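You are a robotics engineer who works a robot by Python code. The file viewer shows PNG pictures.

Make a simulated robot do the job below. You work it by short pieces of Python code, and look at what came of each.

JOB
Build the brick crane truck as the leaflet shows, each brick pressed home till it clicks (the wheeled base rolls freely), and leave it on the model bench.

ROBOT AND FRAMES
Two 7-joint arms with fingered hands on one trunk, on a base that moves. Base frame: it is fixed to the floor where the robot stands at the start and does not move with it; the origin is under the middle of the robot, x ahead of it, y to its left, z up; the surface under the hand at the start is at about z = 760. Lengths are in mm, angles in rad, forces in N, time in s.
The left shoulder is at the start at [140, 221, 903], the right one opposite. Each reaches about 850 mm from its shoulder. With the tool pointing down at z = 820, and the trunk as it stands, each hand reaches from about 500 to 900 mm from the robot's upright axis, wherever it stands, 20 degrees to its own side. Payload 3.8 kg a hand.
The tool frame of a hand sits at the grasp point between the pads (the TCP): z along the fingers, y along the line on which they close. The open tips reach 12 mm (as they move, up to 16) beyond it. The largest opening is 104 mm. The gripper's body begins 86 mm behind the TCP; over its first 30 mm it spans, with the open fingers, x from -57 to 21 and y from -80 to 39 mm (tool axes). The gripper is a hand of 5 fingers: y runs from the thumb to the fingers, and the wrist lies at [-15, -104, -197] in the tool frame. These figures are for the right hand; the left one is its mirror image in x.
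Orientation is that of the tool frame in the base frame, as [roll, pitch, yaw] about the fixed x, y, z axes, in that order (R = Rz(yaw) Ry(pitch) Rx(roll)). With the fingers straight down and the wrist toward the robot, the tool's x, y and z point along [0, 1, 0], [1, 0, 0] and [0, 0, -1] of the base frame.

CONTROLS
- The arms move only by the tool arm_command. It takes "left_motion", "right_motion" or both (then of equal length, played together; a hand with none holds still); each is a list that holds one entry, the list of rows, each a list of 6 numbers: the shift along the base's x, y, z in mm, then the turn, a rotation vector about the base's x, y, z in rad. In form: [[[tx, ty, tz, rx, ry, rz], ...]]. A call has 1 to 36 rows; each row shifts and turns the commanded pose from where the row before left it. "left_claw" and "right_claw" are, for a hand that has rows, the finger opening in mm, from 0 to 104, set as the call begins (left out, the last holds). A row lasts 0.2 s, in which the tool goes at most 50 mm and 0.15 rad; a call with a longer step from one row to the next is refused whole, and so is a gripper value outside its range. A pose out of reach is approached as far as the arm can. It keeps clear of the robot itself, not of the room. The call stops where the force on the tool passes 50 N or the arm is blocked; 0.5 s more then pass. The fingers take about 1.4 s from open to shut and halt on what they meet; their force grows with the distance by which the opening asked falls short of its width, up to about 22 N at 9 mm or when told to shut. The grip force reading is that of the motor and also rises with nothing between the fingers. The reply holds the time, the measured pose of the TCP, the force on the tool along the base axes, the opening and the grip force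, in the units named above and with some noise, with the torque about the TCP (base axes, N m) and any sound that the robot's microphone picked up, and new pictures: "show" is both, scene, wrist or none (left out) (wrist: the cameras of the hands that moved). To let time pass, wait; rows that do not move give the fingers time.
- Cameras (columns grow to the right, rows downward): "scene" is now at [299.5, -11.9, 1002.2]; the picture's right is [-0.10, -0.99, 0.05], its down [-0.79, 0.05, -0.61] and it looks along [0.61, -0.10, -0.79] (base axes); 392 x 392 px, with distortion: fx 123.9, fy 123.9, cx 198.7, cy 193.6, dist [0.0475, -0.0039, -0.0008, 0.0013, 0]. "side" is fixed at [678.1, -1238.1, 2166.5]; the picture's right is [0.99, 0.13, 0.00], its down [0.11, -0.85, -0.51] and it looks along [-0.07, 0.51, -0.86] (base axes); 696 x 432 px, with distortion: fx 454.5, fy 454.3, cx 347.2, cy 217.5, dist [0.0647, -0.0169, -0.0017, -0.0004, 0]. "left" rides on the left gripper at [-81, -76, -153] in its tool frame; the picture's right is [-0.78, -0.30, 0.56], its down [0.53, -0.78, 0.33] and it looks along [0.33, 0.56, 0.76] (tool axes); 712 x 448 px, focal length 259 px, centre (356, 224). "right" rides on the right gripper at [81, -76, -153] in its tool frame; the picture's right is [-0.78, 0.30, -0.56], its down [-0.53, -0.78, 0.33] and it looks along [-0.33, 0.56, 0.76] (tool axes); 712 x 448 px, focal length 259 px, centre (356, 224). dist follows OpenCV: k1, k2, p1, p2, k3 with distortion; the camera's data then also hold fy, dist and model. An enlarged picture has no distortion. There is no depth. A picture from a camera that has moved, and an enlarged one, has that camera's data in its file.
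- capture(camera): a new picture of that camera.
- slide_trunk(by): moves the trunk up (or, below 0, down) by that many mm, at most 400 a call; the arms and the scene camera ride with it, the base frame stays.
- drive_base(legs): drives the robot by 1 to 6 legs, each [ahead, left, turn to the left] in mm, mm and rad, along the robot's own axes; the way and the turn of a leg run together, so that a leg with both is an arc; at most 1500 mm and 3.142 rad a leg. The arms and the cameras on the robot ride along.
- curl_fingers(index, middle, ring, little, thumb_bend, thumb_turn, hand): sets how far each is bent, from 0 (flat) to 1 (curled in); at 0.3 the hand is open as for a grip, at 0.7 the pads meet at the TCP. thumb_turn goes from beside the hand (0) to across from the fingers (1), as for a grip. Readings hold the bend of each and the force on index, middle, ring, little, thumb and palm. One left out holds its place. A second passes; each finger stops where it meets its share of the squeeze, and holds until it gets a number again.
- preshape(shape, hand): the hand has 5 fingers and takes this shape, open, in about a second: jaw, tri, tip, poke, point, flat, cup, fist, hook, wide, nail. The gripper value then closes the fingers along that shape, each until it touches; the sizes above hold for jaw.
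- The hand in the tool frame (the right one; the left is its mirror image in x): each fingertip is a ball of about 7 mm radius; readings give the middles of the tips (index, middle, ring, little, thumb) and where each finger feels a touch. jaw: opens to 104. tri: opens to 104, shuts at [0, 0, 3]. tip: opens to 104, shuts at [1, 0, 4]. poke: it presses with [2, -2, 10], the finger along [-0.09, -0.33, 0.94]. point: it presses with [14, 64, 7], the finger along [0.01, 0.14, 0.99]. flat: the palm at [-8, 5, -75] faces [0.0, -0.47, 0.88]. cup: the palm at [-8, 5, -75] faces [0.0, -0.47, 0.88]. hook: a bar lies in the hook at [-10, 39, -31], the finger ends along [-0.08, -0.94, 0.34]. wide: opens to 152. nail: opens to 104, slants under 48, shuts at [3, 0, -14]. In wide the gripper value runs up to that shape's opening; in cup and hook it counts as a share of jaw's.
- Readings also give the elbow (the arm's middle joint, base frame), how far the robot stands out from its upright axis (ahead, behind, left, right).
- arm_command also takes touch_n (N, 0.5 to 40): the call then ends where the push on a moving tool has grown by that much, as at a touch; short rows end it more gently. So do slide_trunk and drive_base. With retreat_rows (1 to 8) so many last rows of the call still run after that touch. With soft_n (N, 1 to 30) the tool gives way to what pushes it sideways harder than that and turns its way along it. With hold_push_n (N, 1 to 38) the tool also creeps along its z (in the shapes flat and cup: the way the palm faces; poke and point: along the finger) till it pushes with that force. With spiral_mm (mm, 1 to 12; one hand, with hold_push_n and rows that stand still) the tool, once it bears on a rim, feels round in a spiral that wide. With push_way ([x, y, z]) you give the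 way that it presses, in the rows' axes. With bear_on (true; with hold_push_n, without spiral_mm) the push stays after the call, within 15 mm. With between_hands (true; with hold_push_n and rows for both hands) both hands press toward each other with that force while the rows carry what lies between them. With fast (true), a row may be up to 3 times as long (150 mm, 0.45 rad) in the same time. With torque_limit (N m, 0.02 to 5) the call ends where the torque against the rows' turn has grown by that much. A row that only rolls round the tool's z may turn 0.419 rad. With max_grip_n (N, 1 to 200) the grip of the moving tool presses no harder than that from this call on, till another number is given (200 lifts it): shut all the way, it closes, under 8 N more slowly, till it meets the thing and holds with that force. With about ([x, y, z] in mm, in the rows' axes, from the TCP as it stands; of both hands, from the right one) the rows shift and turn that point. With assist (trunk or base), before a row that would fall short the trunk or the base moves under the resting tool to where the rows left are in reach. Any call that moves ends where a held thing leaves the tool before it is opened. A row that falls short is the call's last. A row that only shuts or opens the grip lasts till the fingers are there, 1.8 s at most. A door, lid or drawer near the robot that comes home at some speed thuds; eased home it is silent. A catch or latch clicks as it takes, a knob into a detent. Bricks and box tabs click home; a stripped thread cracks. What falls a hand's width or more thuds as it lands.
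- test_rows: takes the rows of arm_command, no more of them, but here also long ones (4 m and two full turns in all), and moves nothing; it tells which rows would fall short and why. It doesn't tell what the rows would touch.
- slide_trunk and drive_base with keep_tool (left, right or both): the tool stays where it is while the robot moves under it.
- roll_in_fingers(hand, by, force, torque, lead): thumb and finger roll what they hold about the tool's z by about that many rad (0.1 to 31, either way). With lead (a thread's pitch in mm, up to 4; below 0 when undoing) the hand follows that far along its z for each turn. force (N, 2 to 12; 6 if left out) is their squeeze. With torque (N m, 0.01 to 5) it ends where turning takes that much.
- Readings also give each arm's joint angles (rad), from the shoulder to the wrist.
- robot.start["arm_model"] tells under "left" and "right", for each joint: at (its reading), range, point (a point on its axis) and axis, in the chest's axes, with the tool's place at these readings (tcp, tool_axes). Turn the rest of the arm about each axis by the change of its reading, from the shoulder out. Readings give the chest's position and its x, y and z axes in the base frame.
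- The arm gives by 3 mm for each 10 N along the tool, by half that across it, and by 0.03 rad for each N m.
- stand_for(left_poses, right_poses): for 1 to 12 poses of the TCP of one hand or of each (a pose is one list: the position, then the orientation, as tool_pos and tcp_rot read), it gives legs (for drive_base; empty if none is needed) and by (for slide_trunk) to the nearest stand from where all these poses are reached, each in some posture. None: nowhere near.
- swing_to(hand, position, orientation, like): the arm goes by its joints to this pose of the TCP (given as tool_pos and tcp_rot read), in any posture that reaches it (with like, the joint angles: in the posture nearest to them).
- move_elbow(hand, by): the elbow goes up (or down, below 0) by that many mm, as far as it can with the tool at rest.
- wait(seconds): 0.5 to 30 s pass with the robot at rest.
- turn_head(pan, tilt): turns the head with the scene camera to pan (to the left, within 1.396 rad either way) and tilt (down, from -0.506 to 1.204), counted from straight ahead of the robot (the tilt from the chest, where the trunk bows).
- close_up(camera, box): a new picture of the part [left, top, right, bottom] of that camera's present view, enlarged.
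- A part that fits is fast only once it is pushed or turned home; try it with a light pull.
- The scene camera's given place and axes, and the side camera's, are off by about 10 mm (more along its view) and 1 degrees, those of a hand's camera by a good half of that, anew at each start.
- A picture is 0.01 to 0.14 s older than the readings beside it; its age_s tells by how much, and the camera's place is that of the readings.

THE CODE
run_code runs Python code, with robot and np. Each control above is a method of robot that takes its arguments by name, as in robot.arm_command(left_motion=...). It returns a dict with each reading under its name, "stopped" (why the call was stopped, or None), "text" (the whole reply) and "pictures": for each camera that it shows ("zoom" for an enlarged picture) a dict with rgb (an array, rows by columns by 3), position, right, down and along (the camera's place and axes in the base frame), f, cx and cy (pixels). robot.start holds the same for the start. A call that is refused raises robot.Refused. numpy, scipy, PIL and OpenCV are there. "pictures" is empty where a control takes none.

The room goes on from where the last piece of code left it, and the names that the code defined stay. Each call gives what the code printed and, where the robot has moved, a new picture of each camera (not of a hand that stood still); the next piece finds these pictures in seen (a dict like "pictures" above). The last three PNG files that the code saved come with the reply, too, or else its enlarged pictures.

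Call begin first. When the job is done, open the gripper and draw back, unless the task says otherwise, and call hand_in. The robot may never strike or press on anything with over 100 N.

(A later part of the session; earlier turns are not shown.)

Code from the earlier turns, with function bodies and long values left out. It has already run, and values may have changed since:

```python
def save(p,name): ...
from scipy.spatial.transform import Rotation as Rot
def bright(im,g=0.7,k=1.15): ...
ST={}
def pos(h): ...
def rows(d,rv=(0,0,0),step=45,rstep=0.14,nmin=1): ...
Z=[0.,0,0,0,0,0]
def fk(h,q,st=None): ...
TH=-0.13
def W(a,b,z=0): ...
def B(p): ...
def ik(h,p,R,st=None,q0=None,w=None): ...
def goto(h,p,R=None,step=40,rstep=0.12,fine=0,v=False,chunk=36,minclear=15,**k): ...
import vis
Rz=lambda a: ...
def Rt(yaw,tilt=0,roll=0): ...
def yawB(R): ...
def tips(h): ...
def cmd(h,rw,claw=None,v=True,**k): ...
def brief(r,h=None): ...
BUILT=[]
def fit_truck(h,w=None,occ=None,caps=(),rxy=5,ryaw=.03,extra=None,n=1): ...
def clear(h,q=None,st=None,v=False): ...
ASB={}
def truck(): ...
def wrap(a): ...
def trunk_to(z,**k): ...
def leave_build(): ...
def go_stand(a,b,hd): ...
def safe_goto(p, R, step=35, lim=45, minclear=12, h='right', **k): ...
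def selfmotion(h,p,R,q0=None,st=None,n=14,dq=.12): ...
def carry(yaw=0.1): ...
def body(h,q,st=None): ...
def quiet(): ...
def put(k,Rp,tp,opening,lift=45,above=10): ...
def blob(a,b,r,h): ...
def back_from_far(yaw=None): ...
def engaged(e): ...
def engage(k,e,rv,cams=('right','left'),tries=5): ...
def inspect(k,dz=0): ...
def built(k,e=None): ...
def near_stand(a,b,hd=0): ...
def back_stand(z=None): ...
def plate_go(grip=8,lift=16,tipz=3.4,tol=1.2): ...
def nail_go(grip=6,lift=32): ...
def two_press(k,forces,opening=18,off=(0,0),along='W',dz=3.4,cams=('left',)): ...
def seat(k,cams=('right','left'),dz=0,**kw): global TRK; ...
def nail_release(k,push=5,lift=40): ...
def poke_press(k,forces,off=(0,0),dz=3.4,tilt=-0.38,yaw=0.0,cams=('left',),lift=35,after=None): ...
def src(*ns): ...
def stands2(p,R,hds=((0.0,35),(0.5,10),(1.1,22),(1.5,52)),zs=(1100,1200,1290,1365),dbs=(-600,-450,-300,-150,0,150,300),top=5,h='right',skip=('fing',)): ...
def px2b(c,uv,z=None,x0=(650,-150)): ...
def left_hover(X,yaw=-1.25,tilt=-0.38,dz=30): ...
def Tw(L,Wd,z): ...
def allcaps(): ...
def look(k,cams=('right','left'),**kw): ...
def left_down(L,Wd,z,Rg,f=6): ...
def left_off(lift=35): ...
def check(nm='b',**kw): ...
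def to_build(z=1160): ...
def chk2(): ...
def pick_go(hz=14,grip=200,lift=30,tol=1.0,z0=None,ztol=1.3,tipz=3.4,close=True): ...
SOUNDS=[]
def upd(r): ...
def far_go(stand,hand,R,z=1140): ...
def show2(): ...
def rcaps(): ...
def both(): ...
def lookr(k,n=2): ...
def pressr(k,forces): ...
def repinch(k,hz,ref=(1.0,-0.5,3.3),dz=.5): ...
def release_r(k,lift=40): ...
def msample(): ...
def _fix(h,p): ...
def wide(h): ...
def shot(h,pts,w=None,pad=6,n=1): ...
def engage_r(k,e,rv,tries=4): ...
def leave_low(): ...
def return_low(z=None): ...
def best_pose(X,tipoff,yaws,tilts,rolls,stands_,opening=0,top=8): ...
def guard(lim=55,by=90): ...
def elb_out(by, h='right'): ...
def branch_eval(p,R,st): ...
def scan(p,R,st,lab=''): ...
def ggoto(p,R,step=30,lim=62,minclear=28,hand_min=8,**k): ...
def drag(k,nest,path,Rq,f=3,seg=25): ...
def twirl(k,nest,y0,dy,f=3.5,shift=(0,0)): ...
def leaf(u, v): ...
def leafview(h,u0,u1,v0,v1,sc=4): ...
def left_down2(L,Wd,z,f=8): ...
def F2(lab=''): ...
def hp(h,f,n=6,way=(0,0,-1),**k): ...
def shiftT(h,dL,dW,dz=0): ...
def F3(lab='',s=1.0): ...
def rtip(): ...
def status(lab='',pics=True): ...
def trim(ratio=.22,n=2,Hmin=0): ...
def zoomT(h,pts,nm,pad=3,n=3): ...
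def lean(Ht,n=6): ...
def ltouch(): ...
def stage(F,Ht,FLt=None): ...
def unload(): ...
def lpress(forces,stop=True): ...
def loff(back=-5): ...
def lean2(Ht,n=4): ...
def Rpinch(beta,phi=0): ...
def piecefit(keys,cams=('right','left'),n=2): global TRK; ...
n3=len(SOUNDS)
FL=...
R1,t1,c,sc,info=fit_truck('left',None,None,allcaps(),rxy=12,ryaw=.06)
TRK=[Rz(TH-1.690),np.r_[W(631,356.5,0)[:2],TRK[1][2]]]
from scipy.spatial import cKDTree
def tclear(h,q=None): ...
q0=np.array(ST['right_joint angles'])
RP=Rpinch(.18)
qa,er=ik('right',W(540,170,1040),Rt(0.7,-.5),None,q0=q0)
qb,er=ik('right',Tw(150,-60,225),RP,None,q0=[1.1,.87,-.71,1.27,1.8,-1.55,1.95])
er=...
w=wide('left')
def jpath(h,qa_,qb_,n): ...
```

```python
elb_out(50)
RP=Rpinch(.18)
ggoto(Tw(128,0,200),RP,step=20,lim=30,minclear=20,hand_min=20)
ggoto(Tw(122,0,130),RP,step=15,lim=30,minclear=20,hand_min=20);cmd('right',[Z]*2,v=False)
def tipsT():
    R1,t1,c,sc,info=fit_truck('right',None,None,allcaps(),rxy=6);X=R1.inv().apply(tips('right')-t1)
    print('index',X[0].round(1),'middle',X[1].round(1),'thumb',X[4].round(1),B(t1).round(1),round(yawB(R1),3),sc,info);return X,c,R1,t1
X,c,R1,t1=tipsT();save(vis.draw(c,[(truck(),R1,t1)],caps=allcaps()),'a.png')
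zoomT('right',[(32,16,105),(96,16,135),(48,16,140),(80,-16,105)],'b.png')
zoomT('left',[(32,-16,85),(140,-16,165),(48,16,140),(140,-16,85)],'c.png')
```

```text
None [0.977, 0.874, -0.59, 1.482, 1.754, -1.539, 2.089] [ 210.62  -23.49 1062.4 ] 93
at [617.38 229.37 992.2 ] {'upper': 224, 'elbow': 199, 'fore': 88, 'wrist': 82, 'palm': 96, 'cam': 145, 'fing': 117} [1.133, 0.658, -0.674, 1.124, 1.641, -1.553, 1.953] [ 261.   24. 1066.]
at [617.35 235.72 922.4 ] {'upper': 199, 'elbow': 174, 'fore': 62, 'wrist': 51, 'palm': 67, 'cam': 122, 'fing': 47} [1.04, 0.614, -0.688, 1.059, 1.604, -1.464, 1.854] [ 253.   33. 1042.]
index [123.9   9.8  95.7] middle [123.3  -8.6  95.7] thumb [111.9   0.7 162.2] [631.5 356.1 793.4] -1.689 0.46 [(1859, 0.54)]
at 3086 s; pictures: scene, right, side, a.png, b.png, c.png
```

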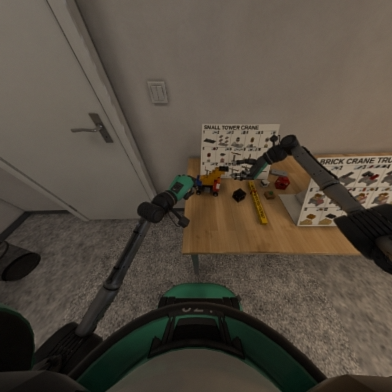

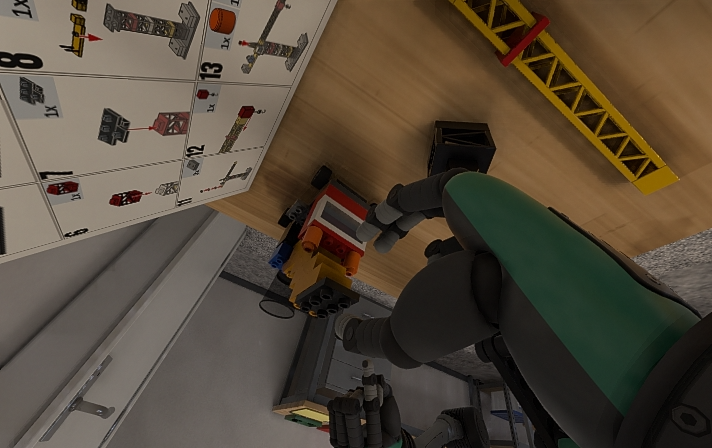

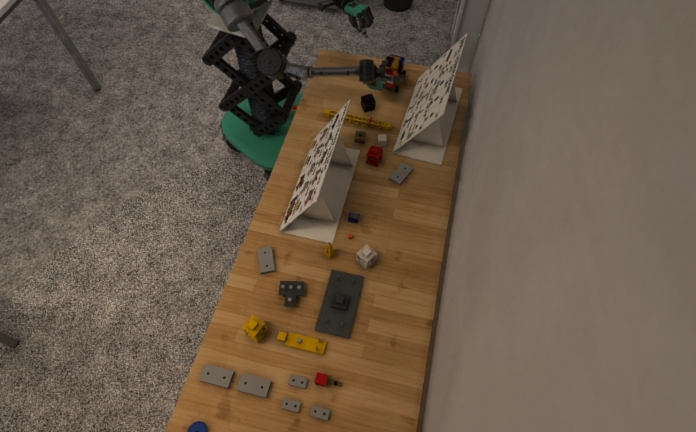

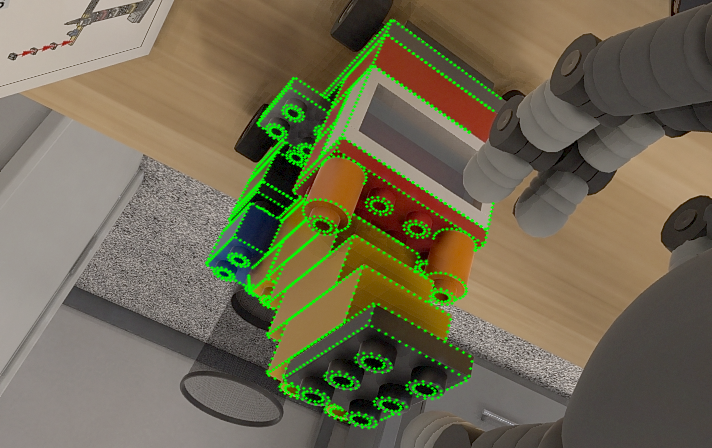

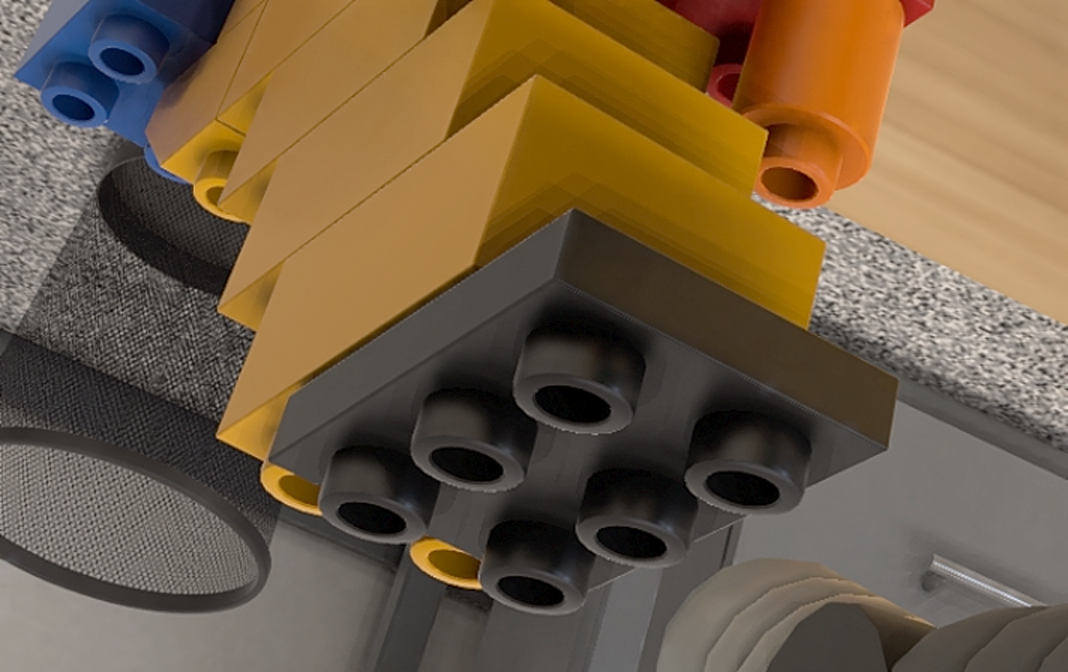

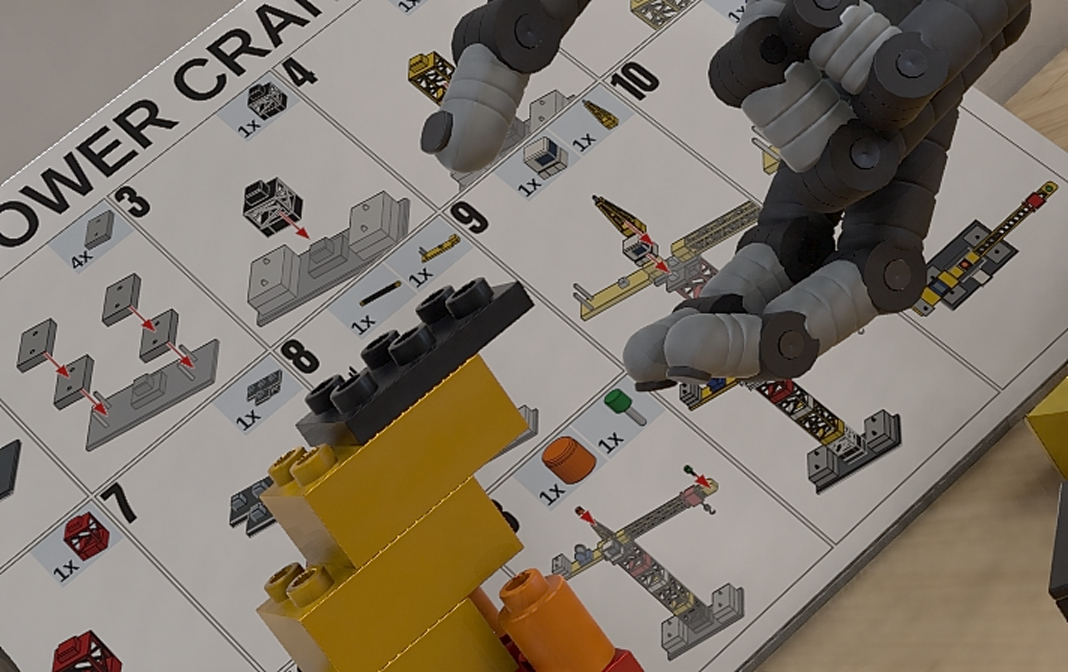

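```python
cmd('right',[Z],claw=46,v=False);cmd('right',[Z],v=False)
MID=np.array([71.,0.3,124.])
def midp(X): return ((X[0]+X[1])/2+X[4])/2
X,c,R1,t1=tipsT();d=MID+[32,0,0]-midp(X)
cmd('right',rows(TRK[0].apply(d),step=6)+[Z,Z],v=False)
X,c,R1,t1=tipsT();d=MID+[10,0,0]-midp(X);d[1:]*=.7
r=cmd('right',rows(TRK[0].apply(d),step=3)+[Z,Z],touch_n=2,v=False);print(r['stopped'],r['right_finger forces'])
X,c,R1,t1=tipsT();d=MID-midp(X);d[1:]*=.7
r=cmd('right',rows(TRK[0].apply(d),step=2)+[Z,Z],v=False);print(r['stopped'],r['right_finger forces'])
X,c,R1,t1=tipsT();print(midp(X),ST['right_joint angles'],clear('right',v=True))
def pics():
    zoomT('right',[(32,16,95),(96,16,150),(48,16,140),(96,-16,90)],'a.png')
    zoomT('left',[(32,-16,85),(110,-16,165),(48,16,140),(110,-16,85)],'b.png')
pics()
```

```text
index [123.9   9.5  99.4] middle [123.5  -8.4  98.3] thumb [113.2   0.  159.1] [631.5 356.2 793.4] -1.689 0.46 [(1845, 0.55)]
index [107.6   9.1  95.4] middle [107.3  -8.8  94.3] thumb [ 97.   -0.4 155.1] [631.6 354.6 792.6] -1.691 0.52 [(1780, 0.54)]
None [0.1, 0.0, 0.1, 0.0, 0.0, 0.0]
index [86.1  9.1 94. ] middle [85.8 -8.8 92.9] thumb [ 75.3  -0.4 153.7] [631.8 355.4 792.1] -1.69 0.52 [(1745, 0.57)]
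None [0.0, 0.0, 0.1, 0.0, 0.0, 0.0]
index [76.6  8.8 94.5] middle [76.3 -9.1 93.4] thumb [ 65.8  -0.6 154.1] [632.  355.9 791.7] -1.691 0.54 [(1743, 0.57)]
[ 71.13  -0.36 124.03] [1.058, 0.555, -0.745, 1.077, 1.587, -1.401, 1.922] {'upper': 194, 'elbow': 169, 'fore': 99, 'wrist': 94, 'palm': 73, 'cam': 122, 'fing': 56}
at 3092 s; pictures: scene, right, side, a.png, b.png
```

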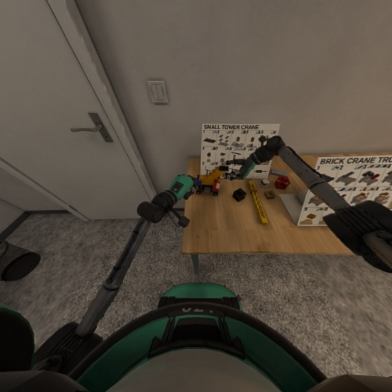

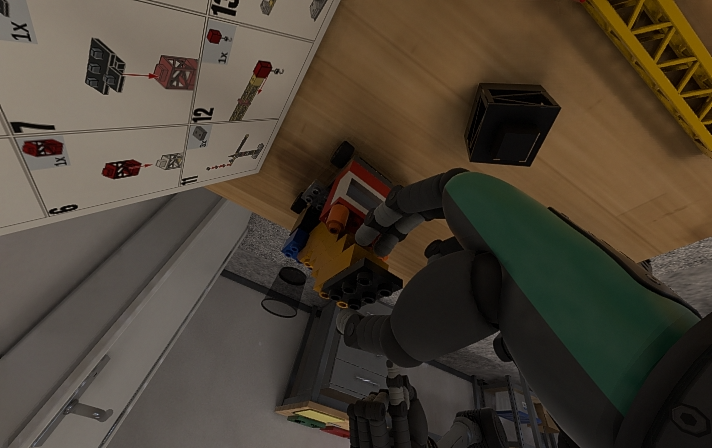

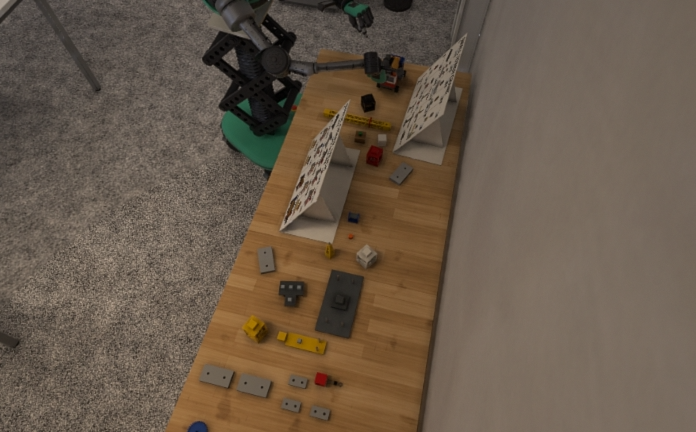

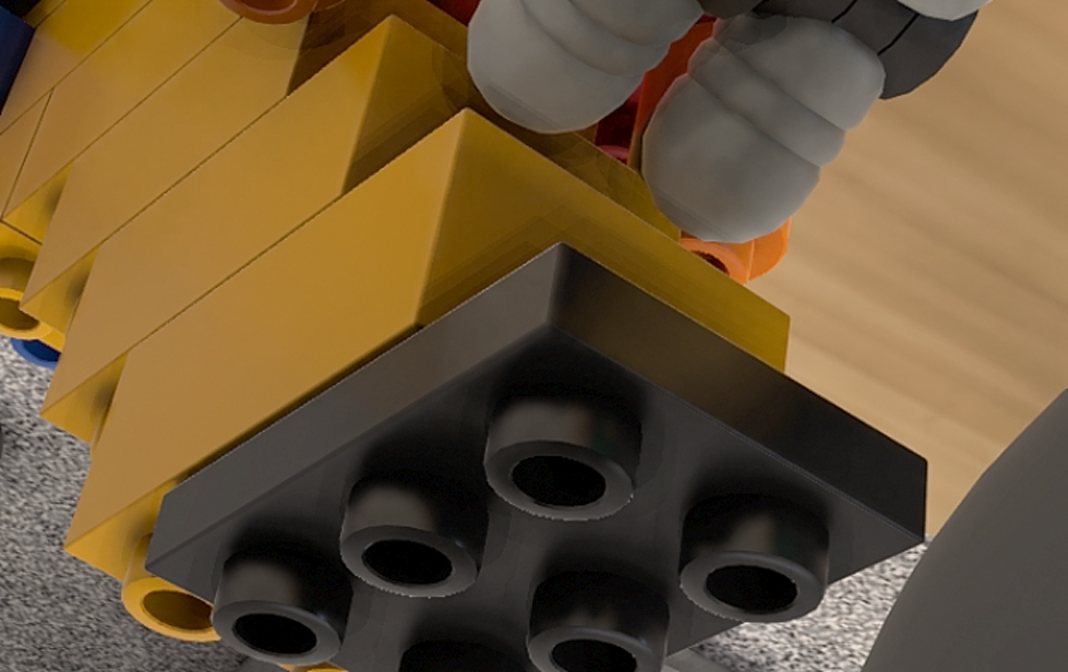

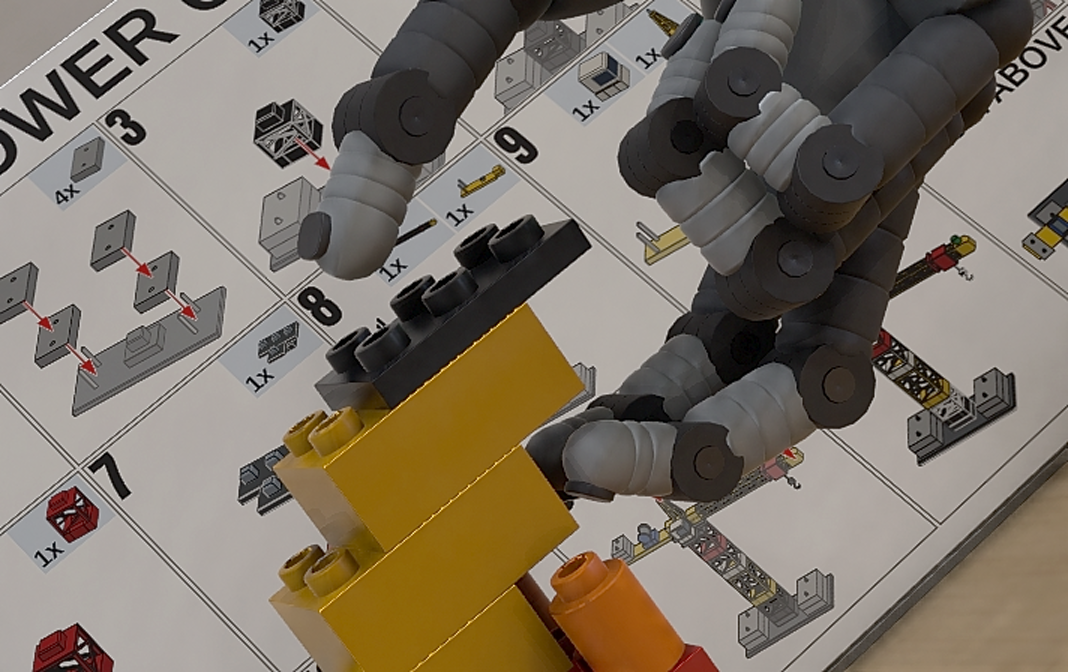

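```python
n4=len(SOUNDS)
for o in (38,34,30.5):
    r=cmd('right',[Z],claw=o,max_grip_n=3,v=False);r=cmd('right',[Z]*2,v=False)
    print(o,r['right_opening'],r['right_finger forces'],TRK[0].inv().apply(r['right_wrist_force']).round(1));X,c,R1,t1=tipsT()
    if max(r['right_finger forces'])>.4: break
pics()
```

```text
38 38.0 [0.1, 0.0, 0.0, 0.0, 0.1, 0.0] [-0.2 -0.5 -0.1]
index [75.9  9.3 97.1] middle [74.8 -9.3 97.3] thumb [ 66.9  -0.4 150.1] [631.8 355.8 792. ] -1.691 0.53 [(1693, 0.56)]
34 34.6 [0.1, 0.0, 0.0, 0.0, 0.0, 0.0] [-0.2  0.3 -0.4]
index [ 74.8   8.8 100.5] middle [75.  -9.3 98.9] thumb [ 66.6   0.3 147.7] [631.9 355.8 792. ] -1.691 0.53 [(1681, 0.54)]
30.5 31.2 [0.1, 0.0, 0.0, 0.0, 0.0, 0.1] [ 0.  -0.4 -0.7]
index [ 74.7   9.3 101.3] middle [ 74.9  -9.1 100. ] thumb [ 67.7   0.3 145.6] [631.9 355.7 792.1] -1.691 0.53 [(1669, 0.56)]
at 3097 s; pictures: scene, right, side, a.png, b.png
```

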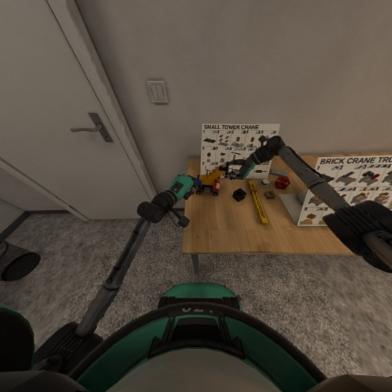

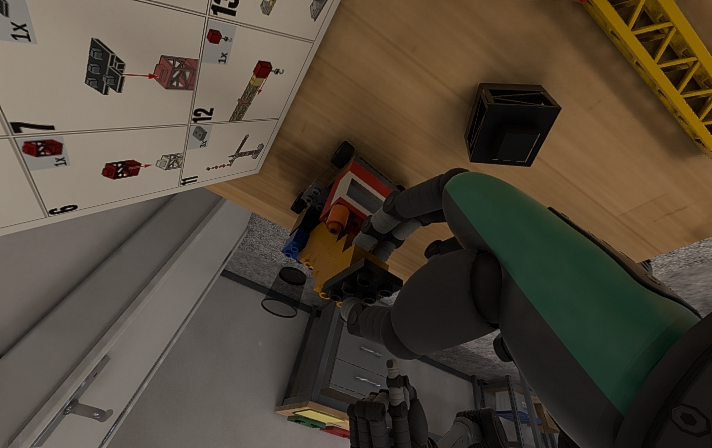

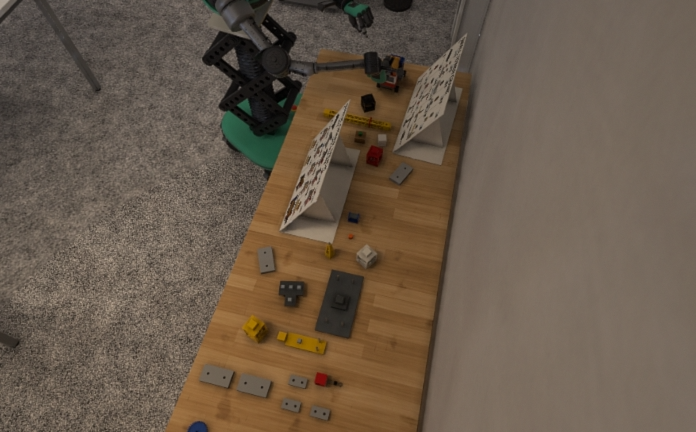

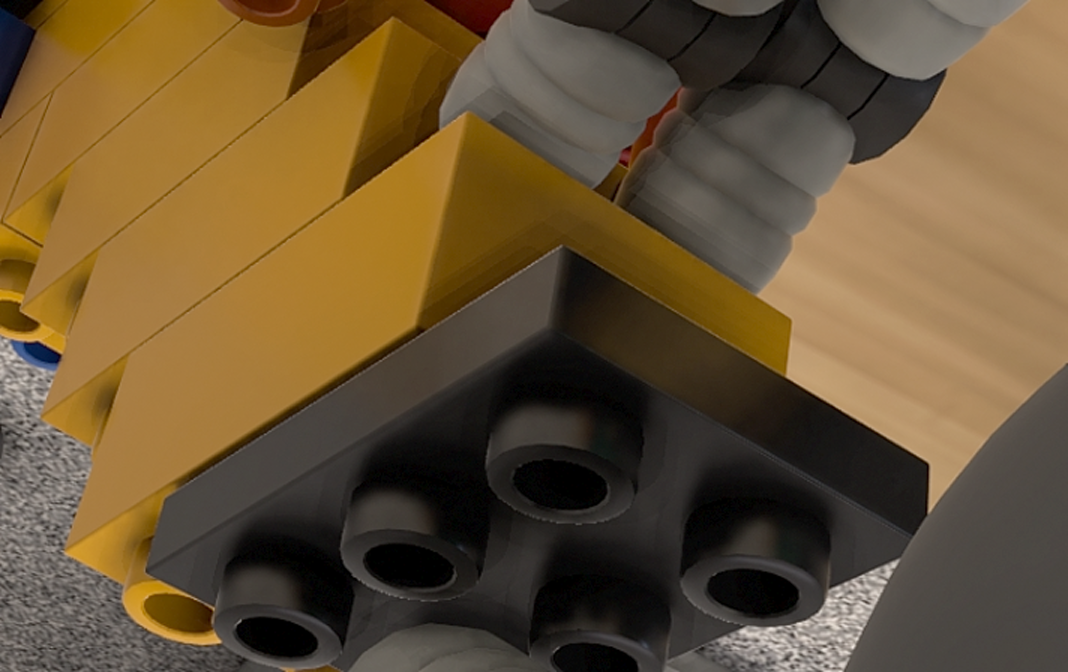

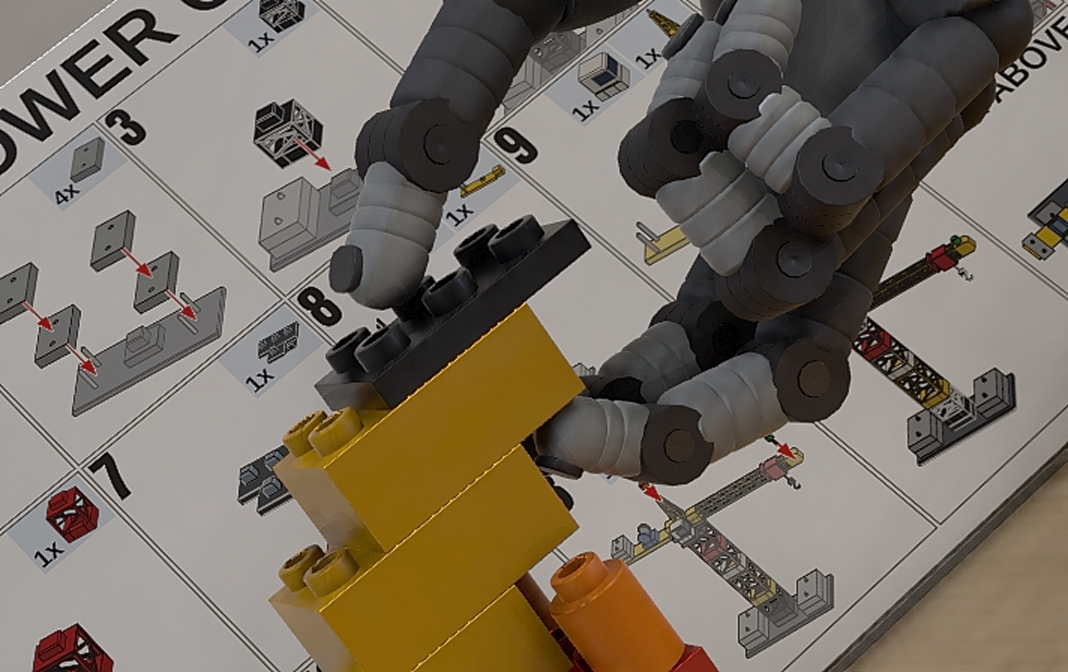

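```python
def gstat(lab=''):
    r=upd(robot.wait(seconds=.6));ff=r['right_finger forces']
    print(lab,'open',r['right_opening'],'ff',ff,'net up on truck %.1f'%(ff[0]+ff[1]-ff[4]),'F tool',TRK[0].inv().apply(r['right_wrist_force']).round(1),'M',TRK[0].inv().apply(r['right_wrist_torque']).round(2) if 'right_wrist_torque' in r else '')
    return ff,TRK[0].inv().apply(r['right_wrist_force'])
r=cmd('right',[Z],claw=27,max_grip_n=3,v=False);gstat('27')
r=cmd('right',[Z],claw=0,max_grip_n=3,v=False);ff,F=gstat('3N');X,c,R1,t1=tipsT();pics();print(SOUNDS[n4:])
```

```text
27 open 26.6 ff [0.4, 0.6, 0.0, 0.0, 0.2, 0.0] net up on truck 0.8 F tool [ 0.2  1.  -1.6] M 
3N open 26.5 ff [1.2, 1.9, 0.0, 0.0, 2.3, 0.1] net up on truck 0.8 F tool [ 0.6  0.1 -1. ] M 
index [ 73.    8.6 103.4] middle [ 73.3  -8.6 103.8] thumb [ 67.9  -0.5 142.8] [631.9 354.2 792.1] -1.691 0.5 [(1660, 0.55)]
[]
at 3112 s; pictures: scene, right, side, a.png, b.png
```

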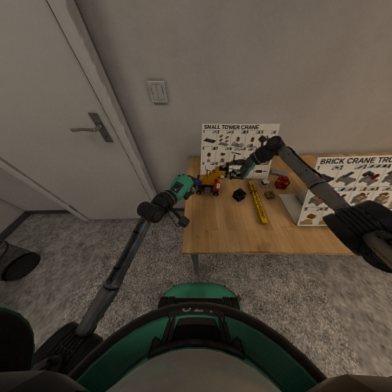

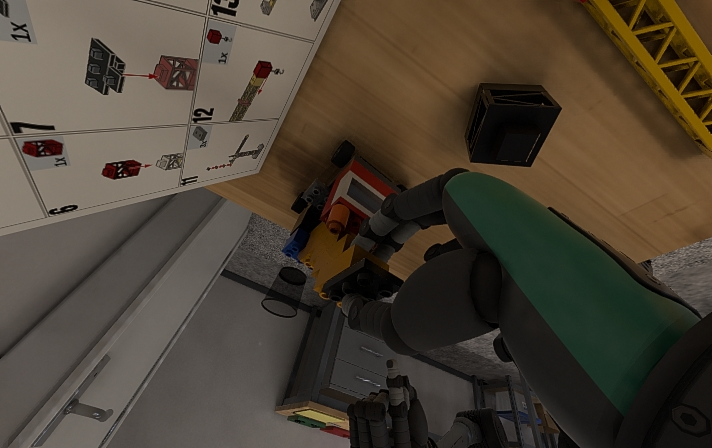

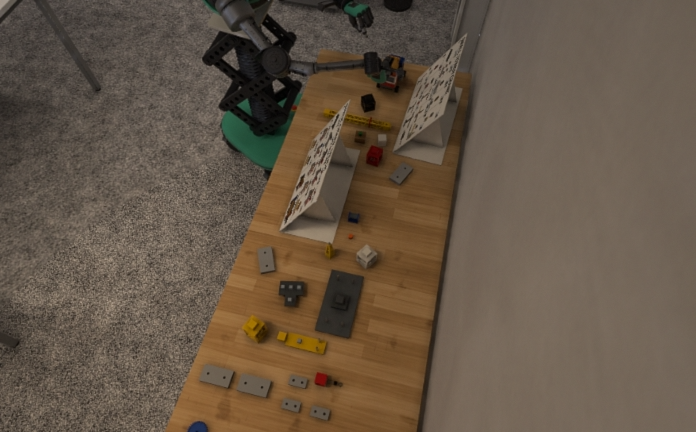

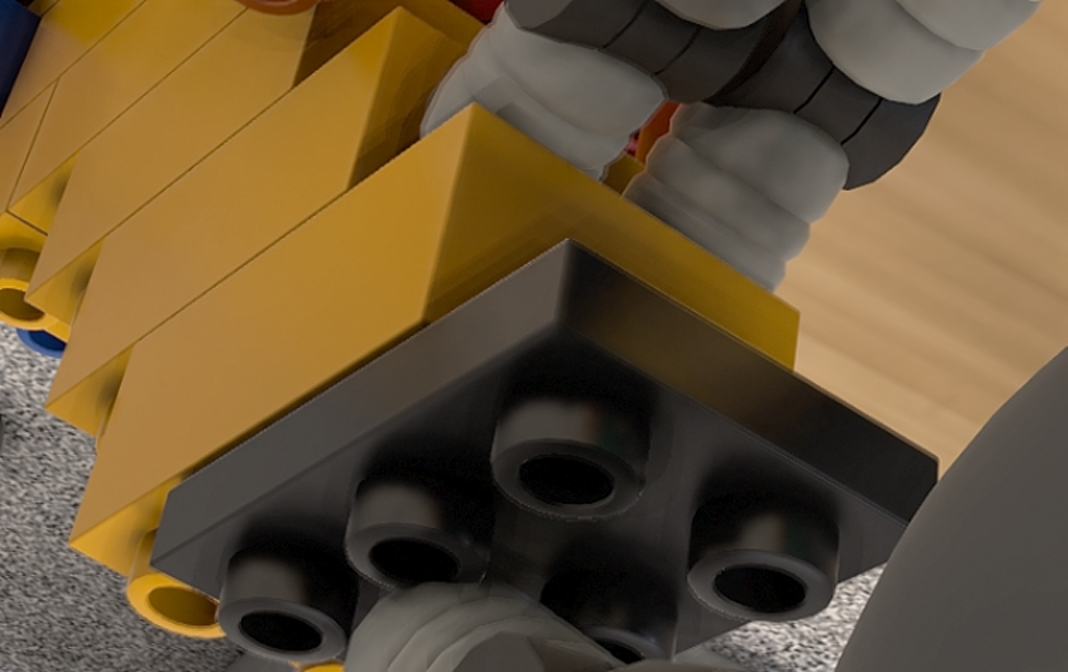

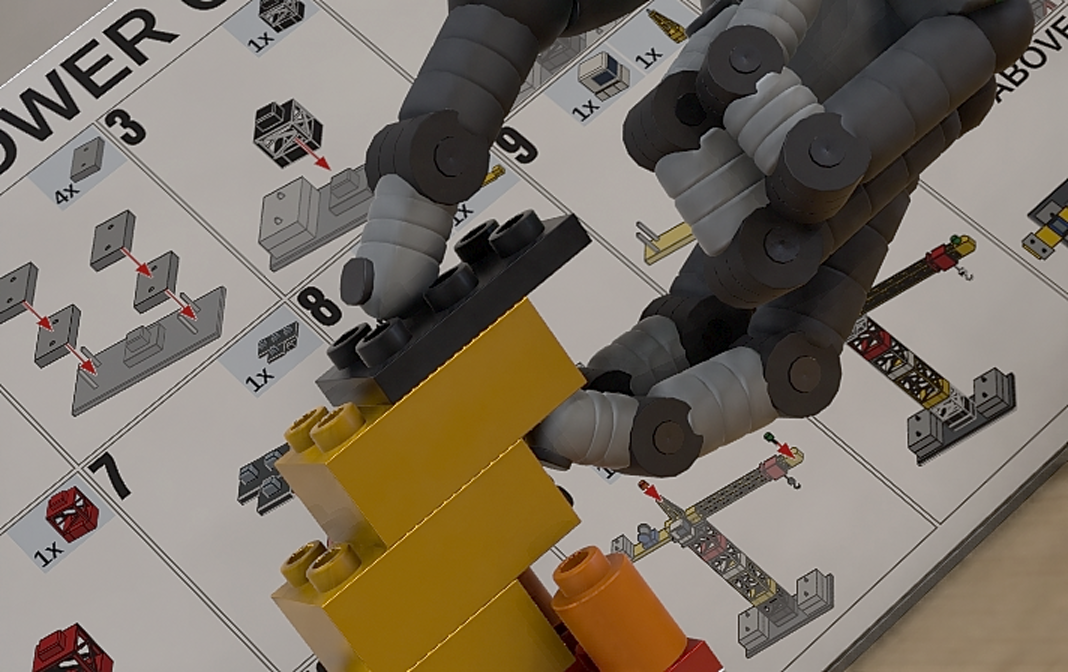

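```python
for g in (9,15,22):
    r=cmd('right',[Z]*2,claw=0,max_grip_n=g,v=False);ff,F=gstat('%gN'%g)
    if len(SOUNDS)>n4 and 'pop' in SOUNDS[-1][1]: break
    if F[2]>1.6: cmd('right',[[0,0,.8,0,0,0]],v=False);gstat('  up')
X,c,R1,t1=tipsT();pics();print(SOUNDS[n4:])
```

```text
## SOUND 3115.0 heard: click
9N open 24.1 ff [4.2, 3.9, 0.0, 0.0, 6.6, 0.0] net up on truck 1.5 F tool [-0.4 -0.5 -1.2] M 
15N open 21.6 ff [8.0, 8.4, 0.0, 0.0, 12.6, 0.1] net up on truck 3.8 F tool [ 0.4 -0.6 -2. ] M 
22N open 20.6 ff [13.8, 12.1, 0.1, 0.0, 18.9, 0.1] net up on truck 7.0 F tool [-0.   0.4 -1.2] M 
index [ 71.1   8.7 106.1] middle [ 72.3  -7.9 106.1] thumb [ 67.3  -0.1 138.1] [631.3 353.7 792.2] -1.7 0.52 [(1669, 0.6)]
[(3115.0, 'heard: click')]
at 3128 s; pictures: scene, right, side, a.png, b.png
```

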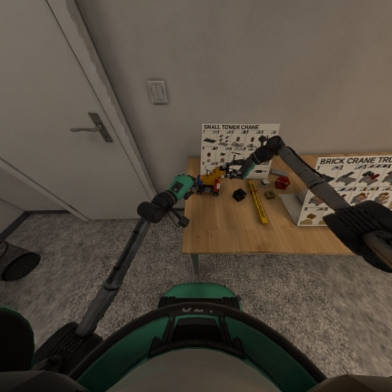

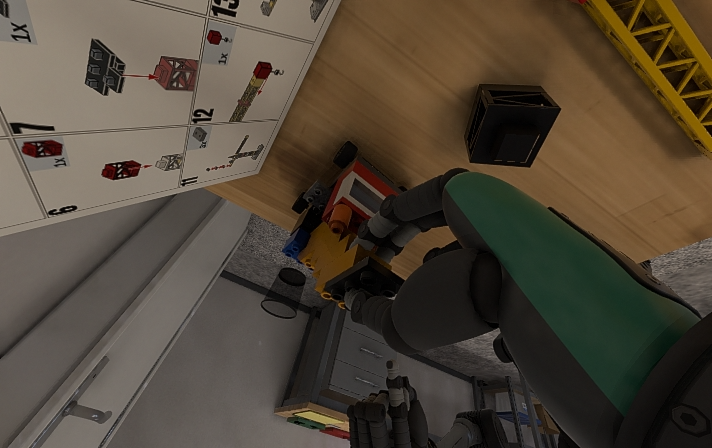

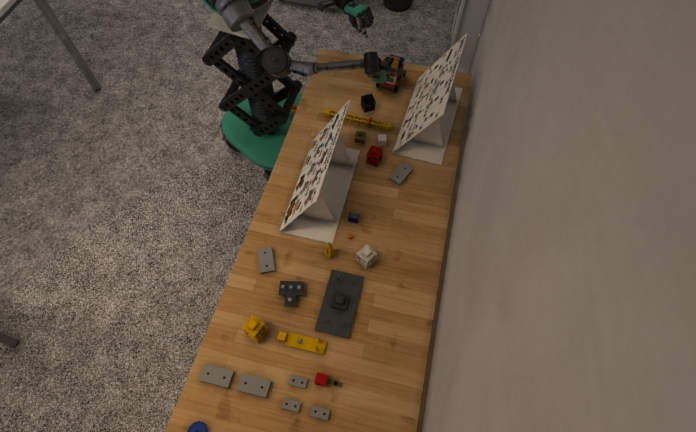

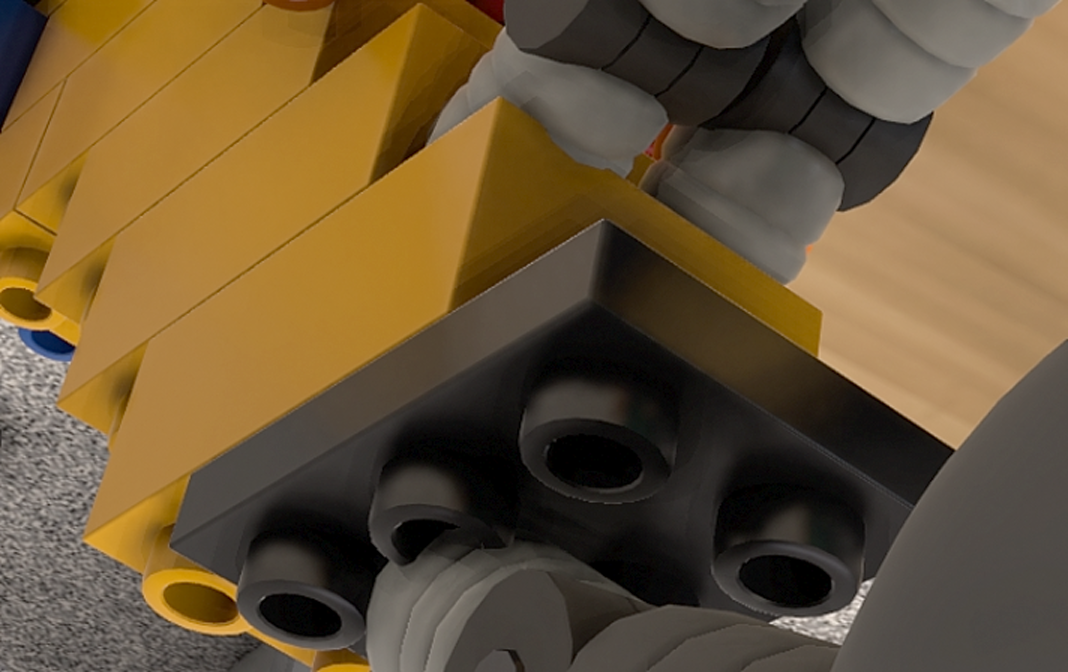

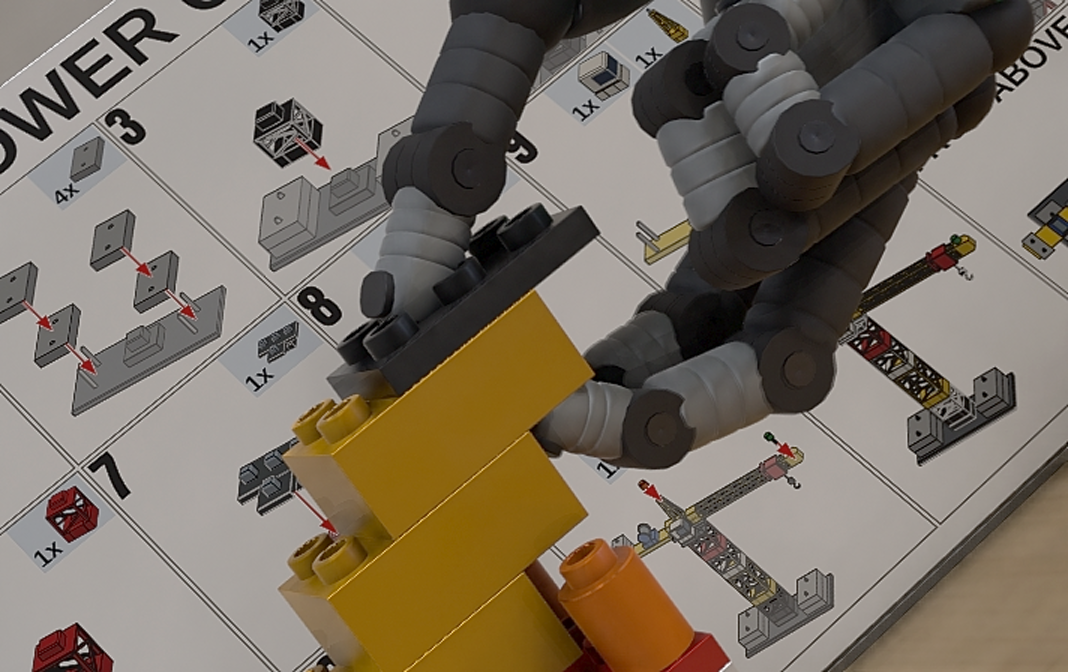

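```python
n5=len(SOUNDS)
r=cmd('right',[Z],claw=18.5,v=False);gstat('18.5')
r=cmd('right',[Z],claw=22.5,v=False);gstat('22.5')
r=cmd('right',[Z],claw=26.5,v=False);gstat('26.5')
r=cmd('right',[Z],claw=31,v=False);gstat('31')
r=cmd('right',[Z],claw=44,max_grip_n=200,v=False);gstat('44')
X,c,R1,t1=tipsT()
r=cmd('right',rows(TRK[0].apply([12,0,0]),step=3)+rows(TRK[0].apply([36,0,2]),step=8)+[Z,Z],v=False)
X,c,R1,t1=tipsT();TRK=[Rz(R1.as_euler('ZYX')[0]),np.r_[t1[:2],TRK[1][2]]]
o=piecefit(['blkp23','y23d','y23c','y23b','y23a','redp','window','or1','or2'])
zoomT('right',[(32,16,95),(96,16,150),(48,16,140),(96,-16,90)],'a.png')
zoomT('right',[(-64,32,0),(64,32,0),(64,32,70),(-64,32,55),(64,-32,0)],'b.png')
zoomT('left',[(-16,-16,50),(96,-16,135),(48,16,140),(64,-32,50)],'c.png');print(SOUNDS[n5:])
```

```text
18.5 open 16.5 ff [3.6, 4.6, 0.0, 0.0, 4.9, 0.0] net up on truck 3.3 F tool [-0.4 -1.1 -0.9] M 
22.5 open 23.9 ff [2.5, 5.1, 0.0, 0.0, 2.9, 0.0] net up on truck 4.7 F tool [-0.2  0.4 -0.7] M 
26.5 open 26.2 ff [0.3, 0.4, 0.1, 0.0, 0.0, 0.0] net up on truck 0.7 F tool [-0.2  0.3 -0.5] M 
31 open 33.2 ff [0.1, 0.0, 0.0, 0.0, 0.0, 0.1] net up on truck 0.1 F tool [-0.4 -0.3  1.2] M 
44 open 44.3 ff [0.0, 0.0, 0.0, 0.0, 0.0, 0.0] net up on truck 0.0 F tool [-0.1  0.6  0.5] M 
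index [72.9  8.1 94.8] middle [73.6 -8.4 95. ] thumb [ 64.6   1.  151.7] [631.6 353.1 791.9] -1.691 0.56 [(1730, 0.6)]
index [122.3   8.6  98. ] middle [123.   -7.9  98.2] thumb [114.1   1.5 154.9] [630.8 353.7 793.6] -1.691 0.5 [(1823, 0.56)]
 blkp23 [ 0.15 -0.06  0.31] [-0.007, 0.004, 0.001] [(223, 0.97), (255, 0.78)]
   y23d [ 0.08 -0.18  0.44] [-0.007, 0.002, 0.002] [(119, 0.99), (158, 0.77)]
   y23c [ 0.   -0.09  0.29] [-0.003, 0.004, 0.004] [(85, 1.0), (163, 0.91)]
   y23b [ 0.02 -0.15  0.34] [-0.0, 0.002, 0.001] [(70, 0.99), (163, 0.9)]
   y23a [ 0.02 -0.22  0.38] [-0.003, -0.002, -0.004] [(42, 1.0), (142, 0.94)]
   redp [-0.36  0.07  0.4 ] [-0.002, 0.002, 0.002] [(175, 0.95), (112, 0.85)]
 window [0.56 0.42 0.87] [0.006, -0.017, -0.01] [(99, 0.94), (53, 0.87)]
    or1 [-0.33 -0.09  0.7 ] [-0.007, -0.002, -0.0] [(58, 0.84), (64, 0.64)]
    or2 [-0.59  0.01  0.36] [-0.002, -0.006, 0.0] [(66, 0.77)]
[]
at 3140 s; pictures: scene, right, side, a.png, b.png, c.png
```

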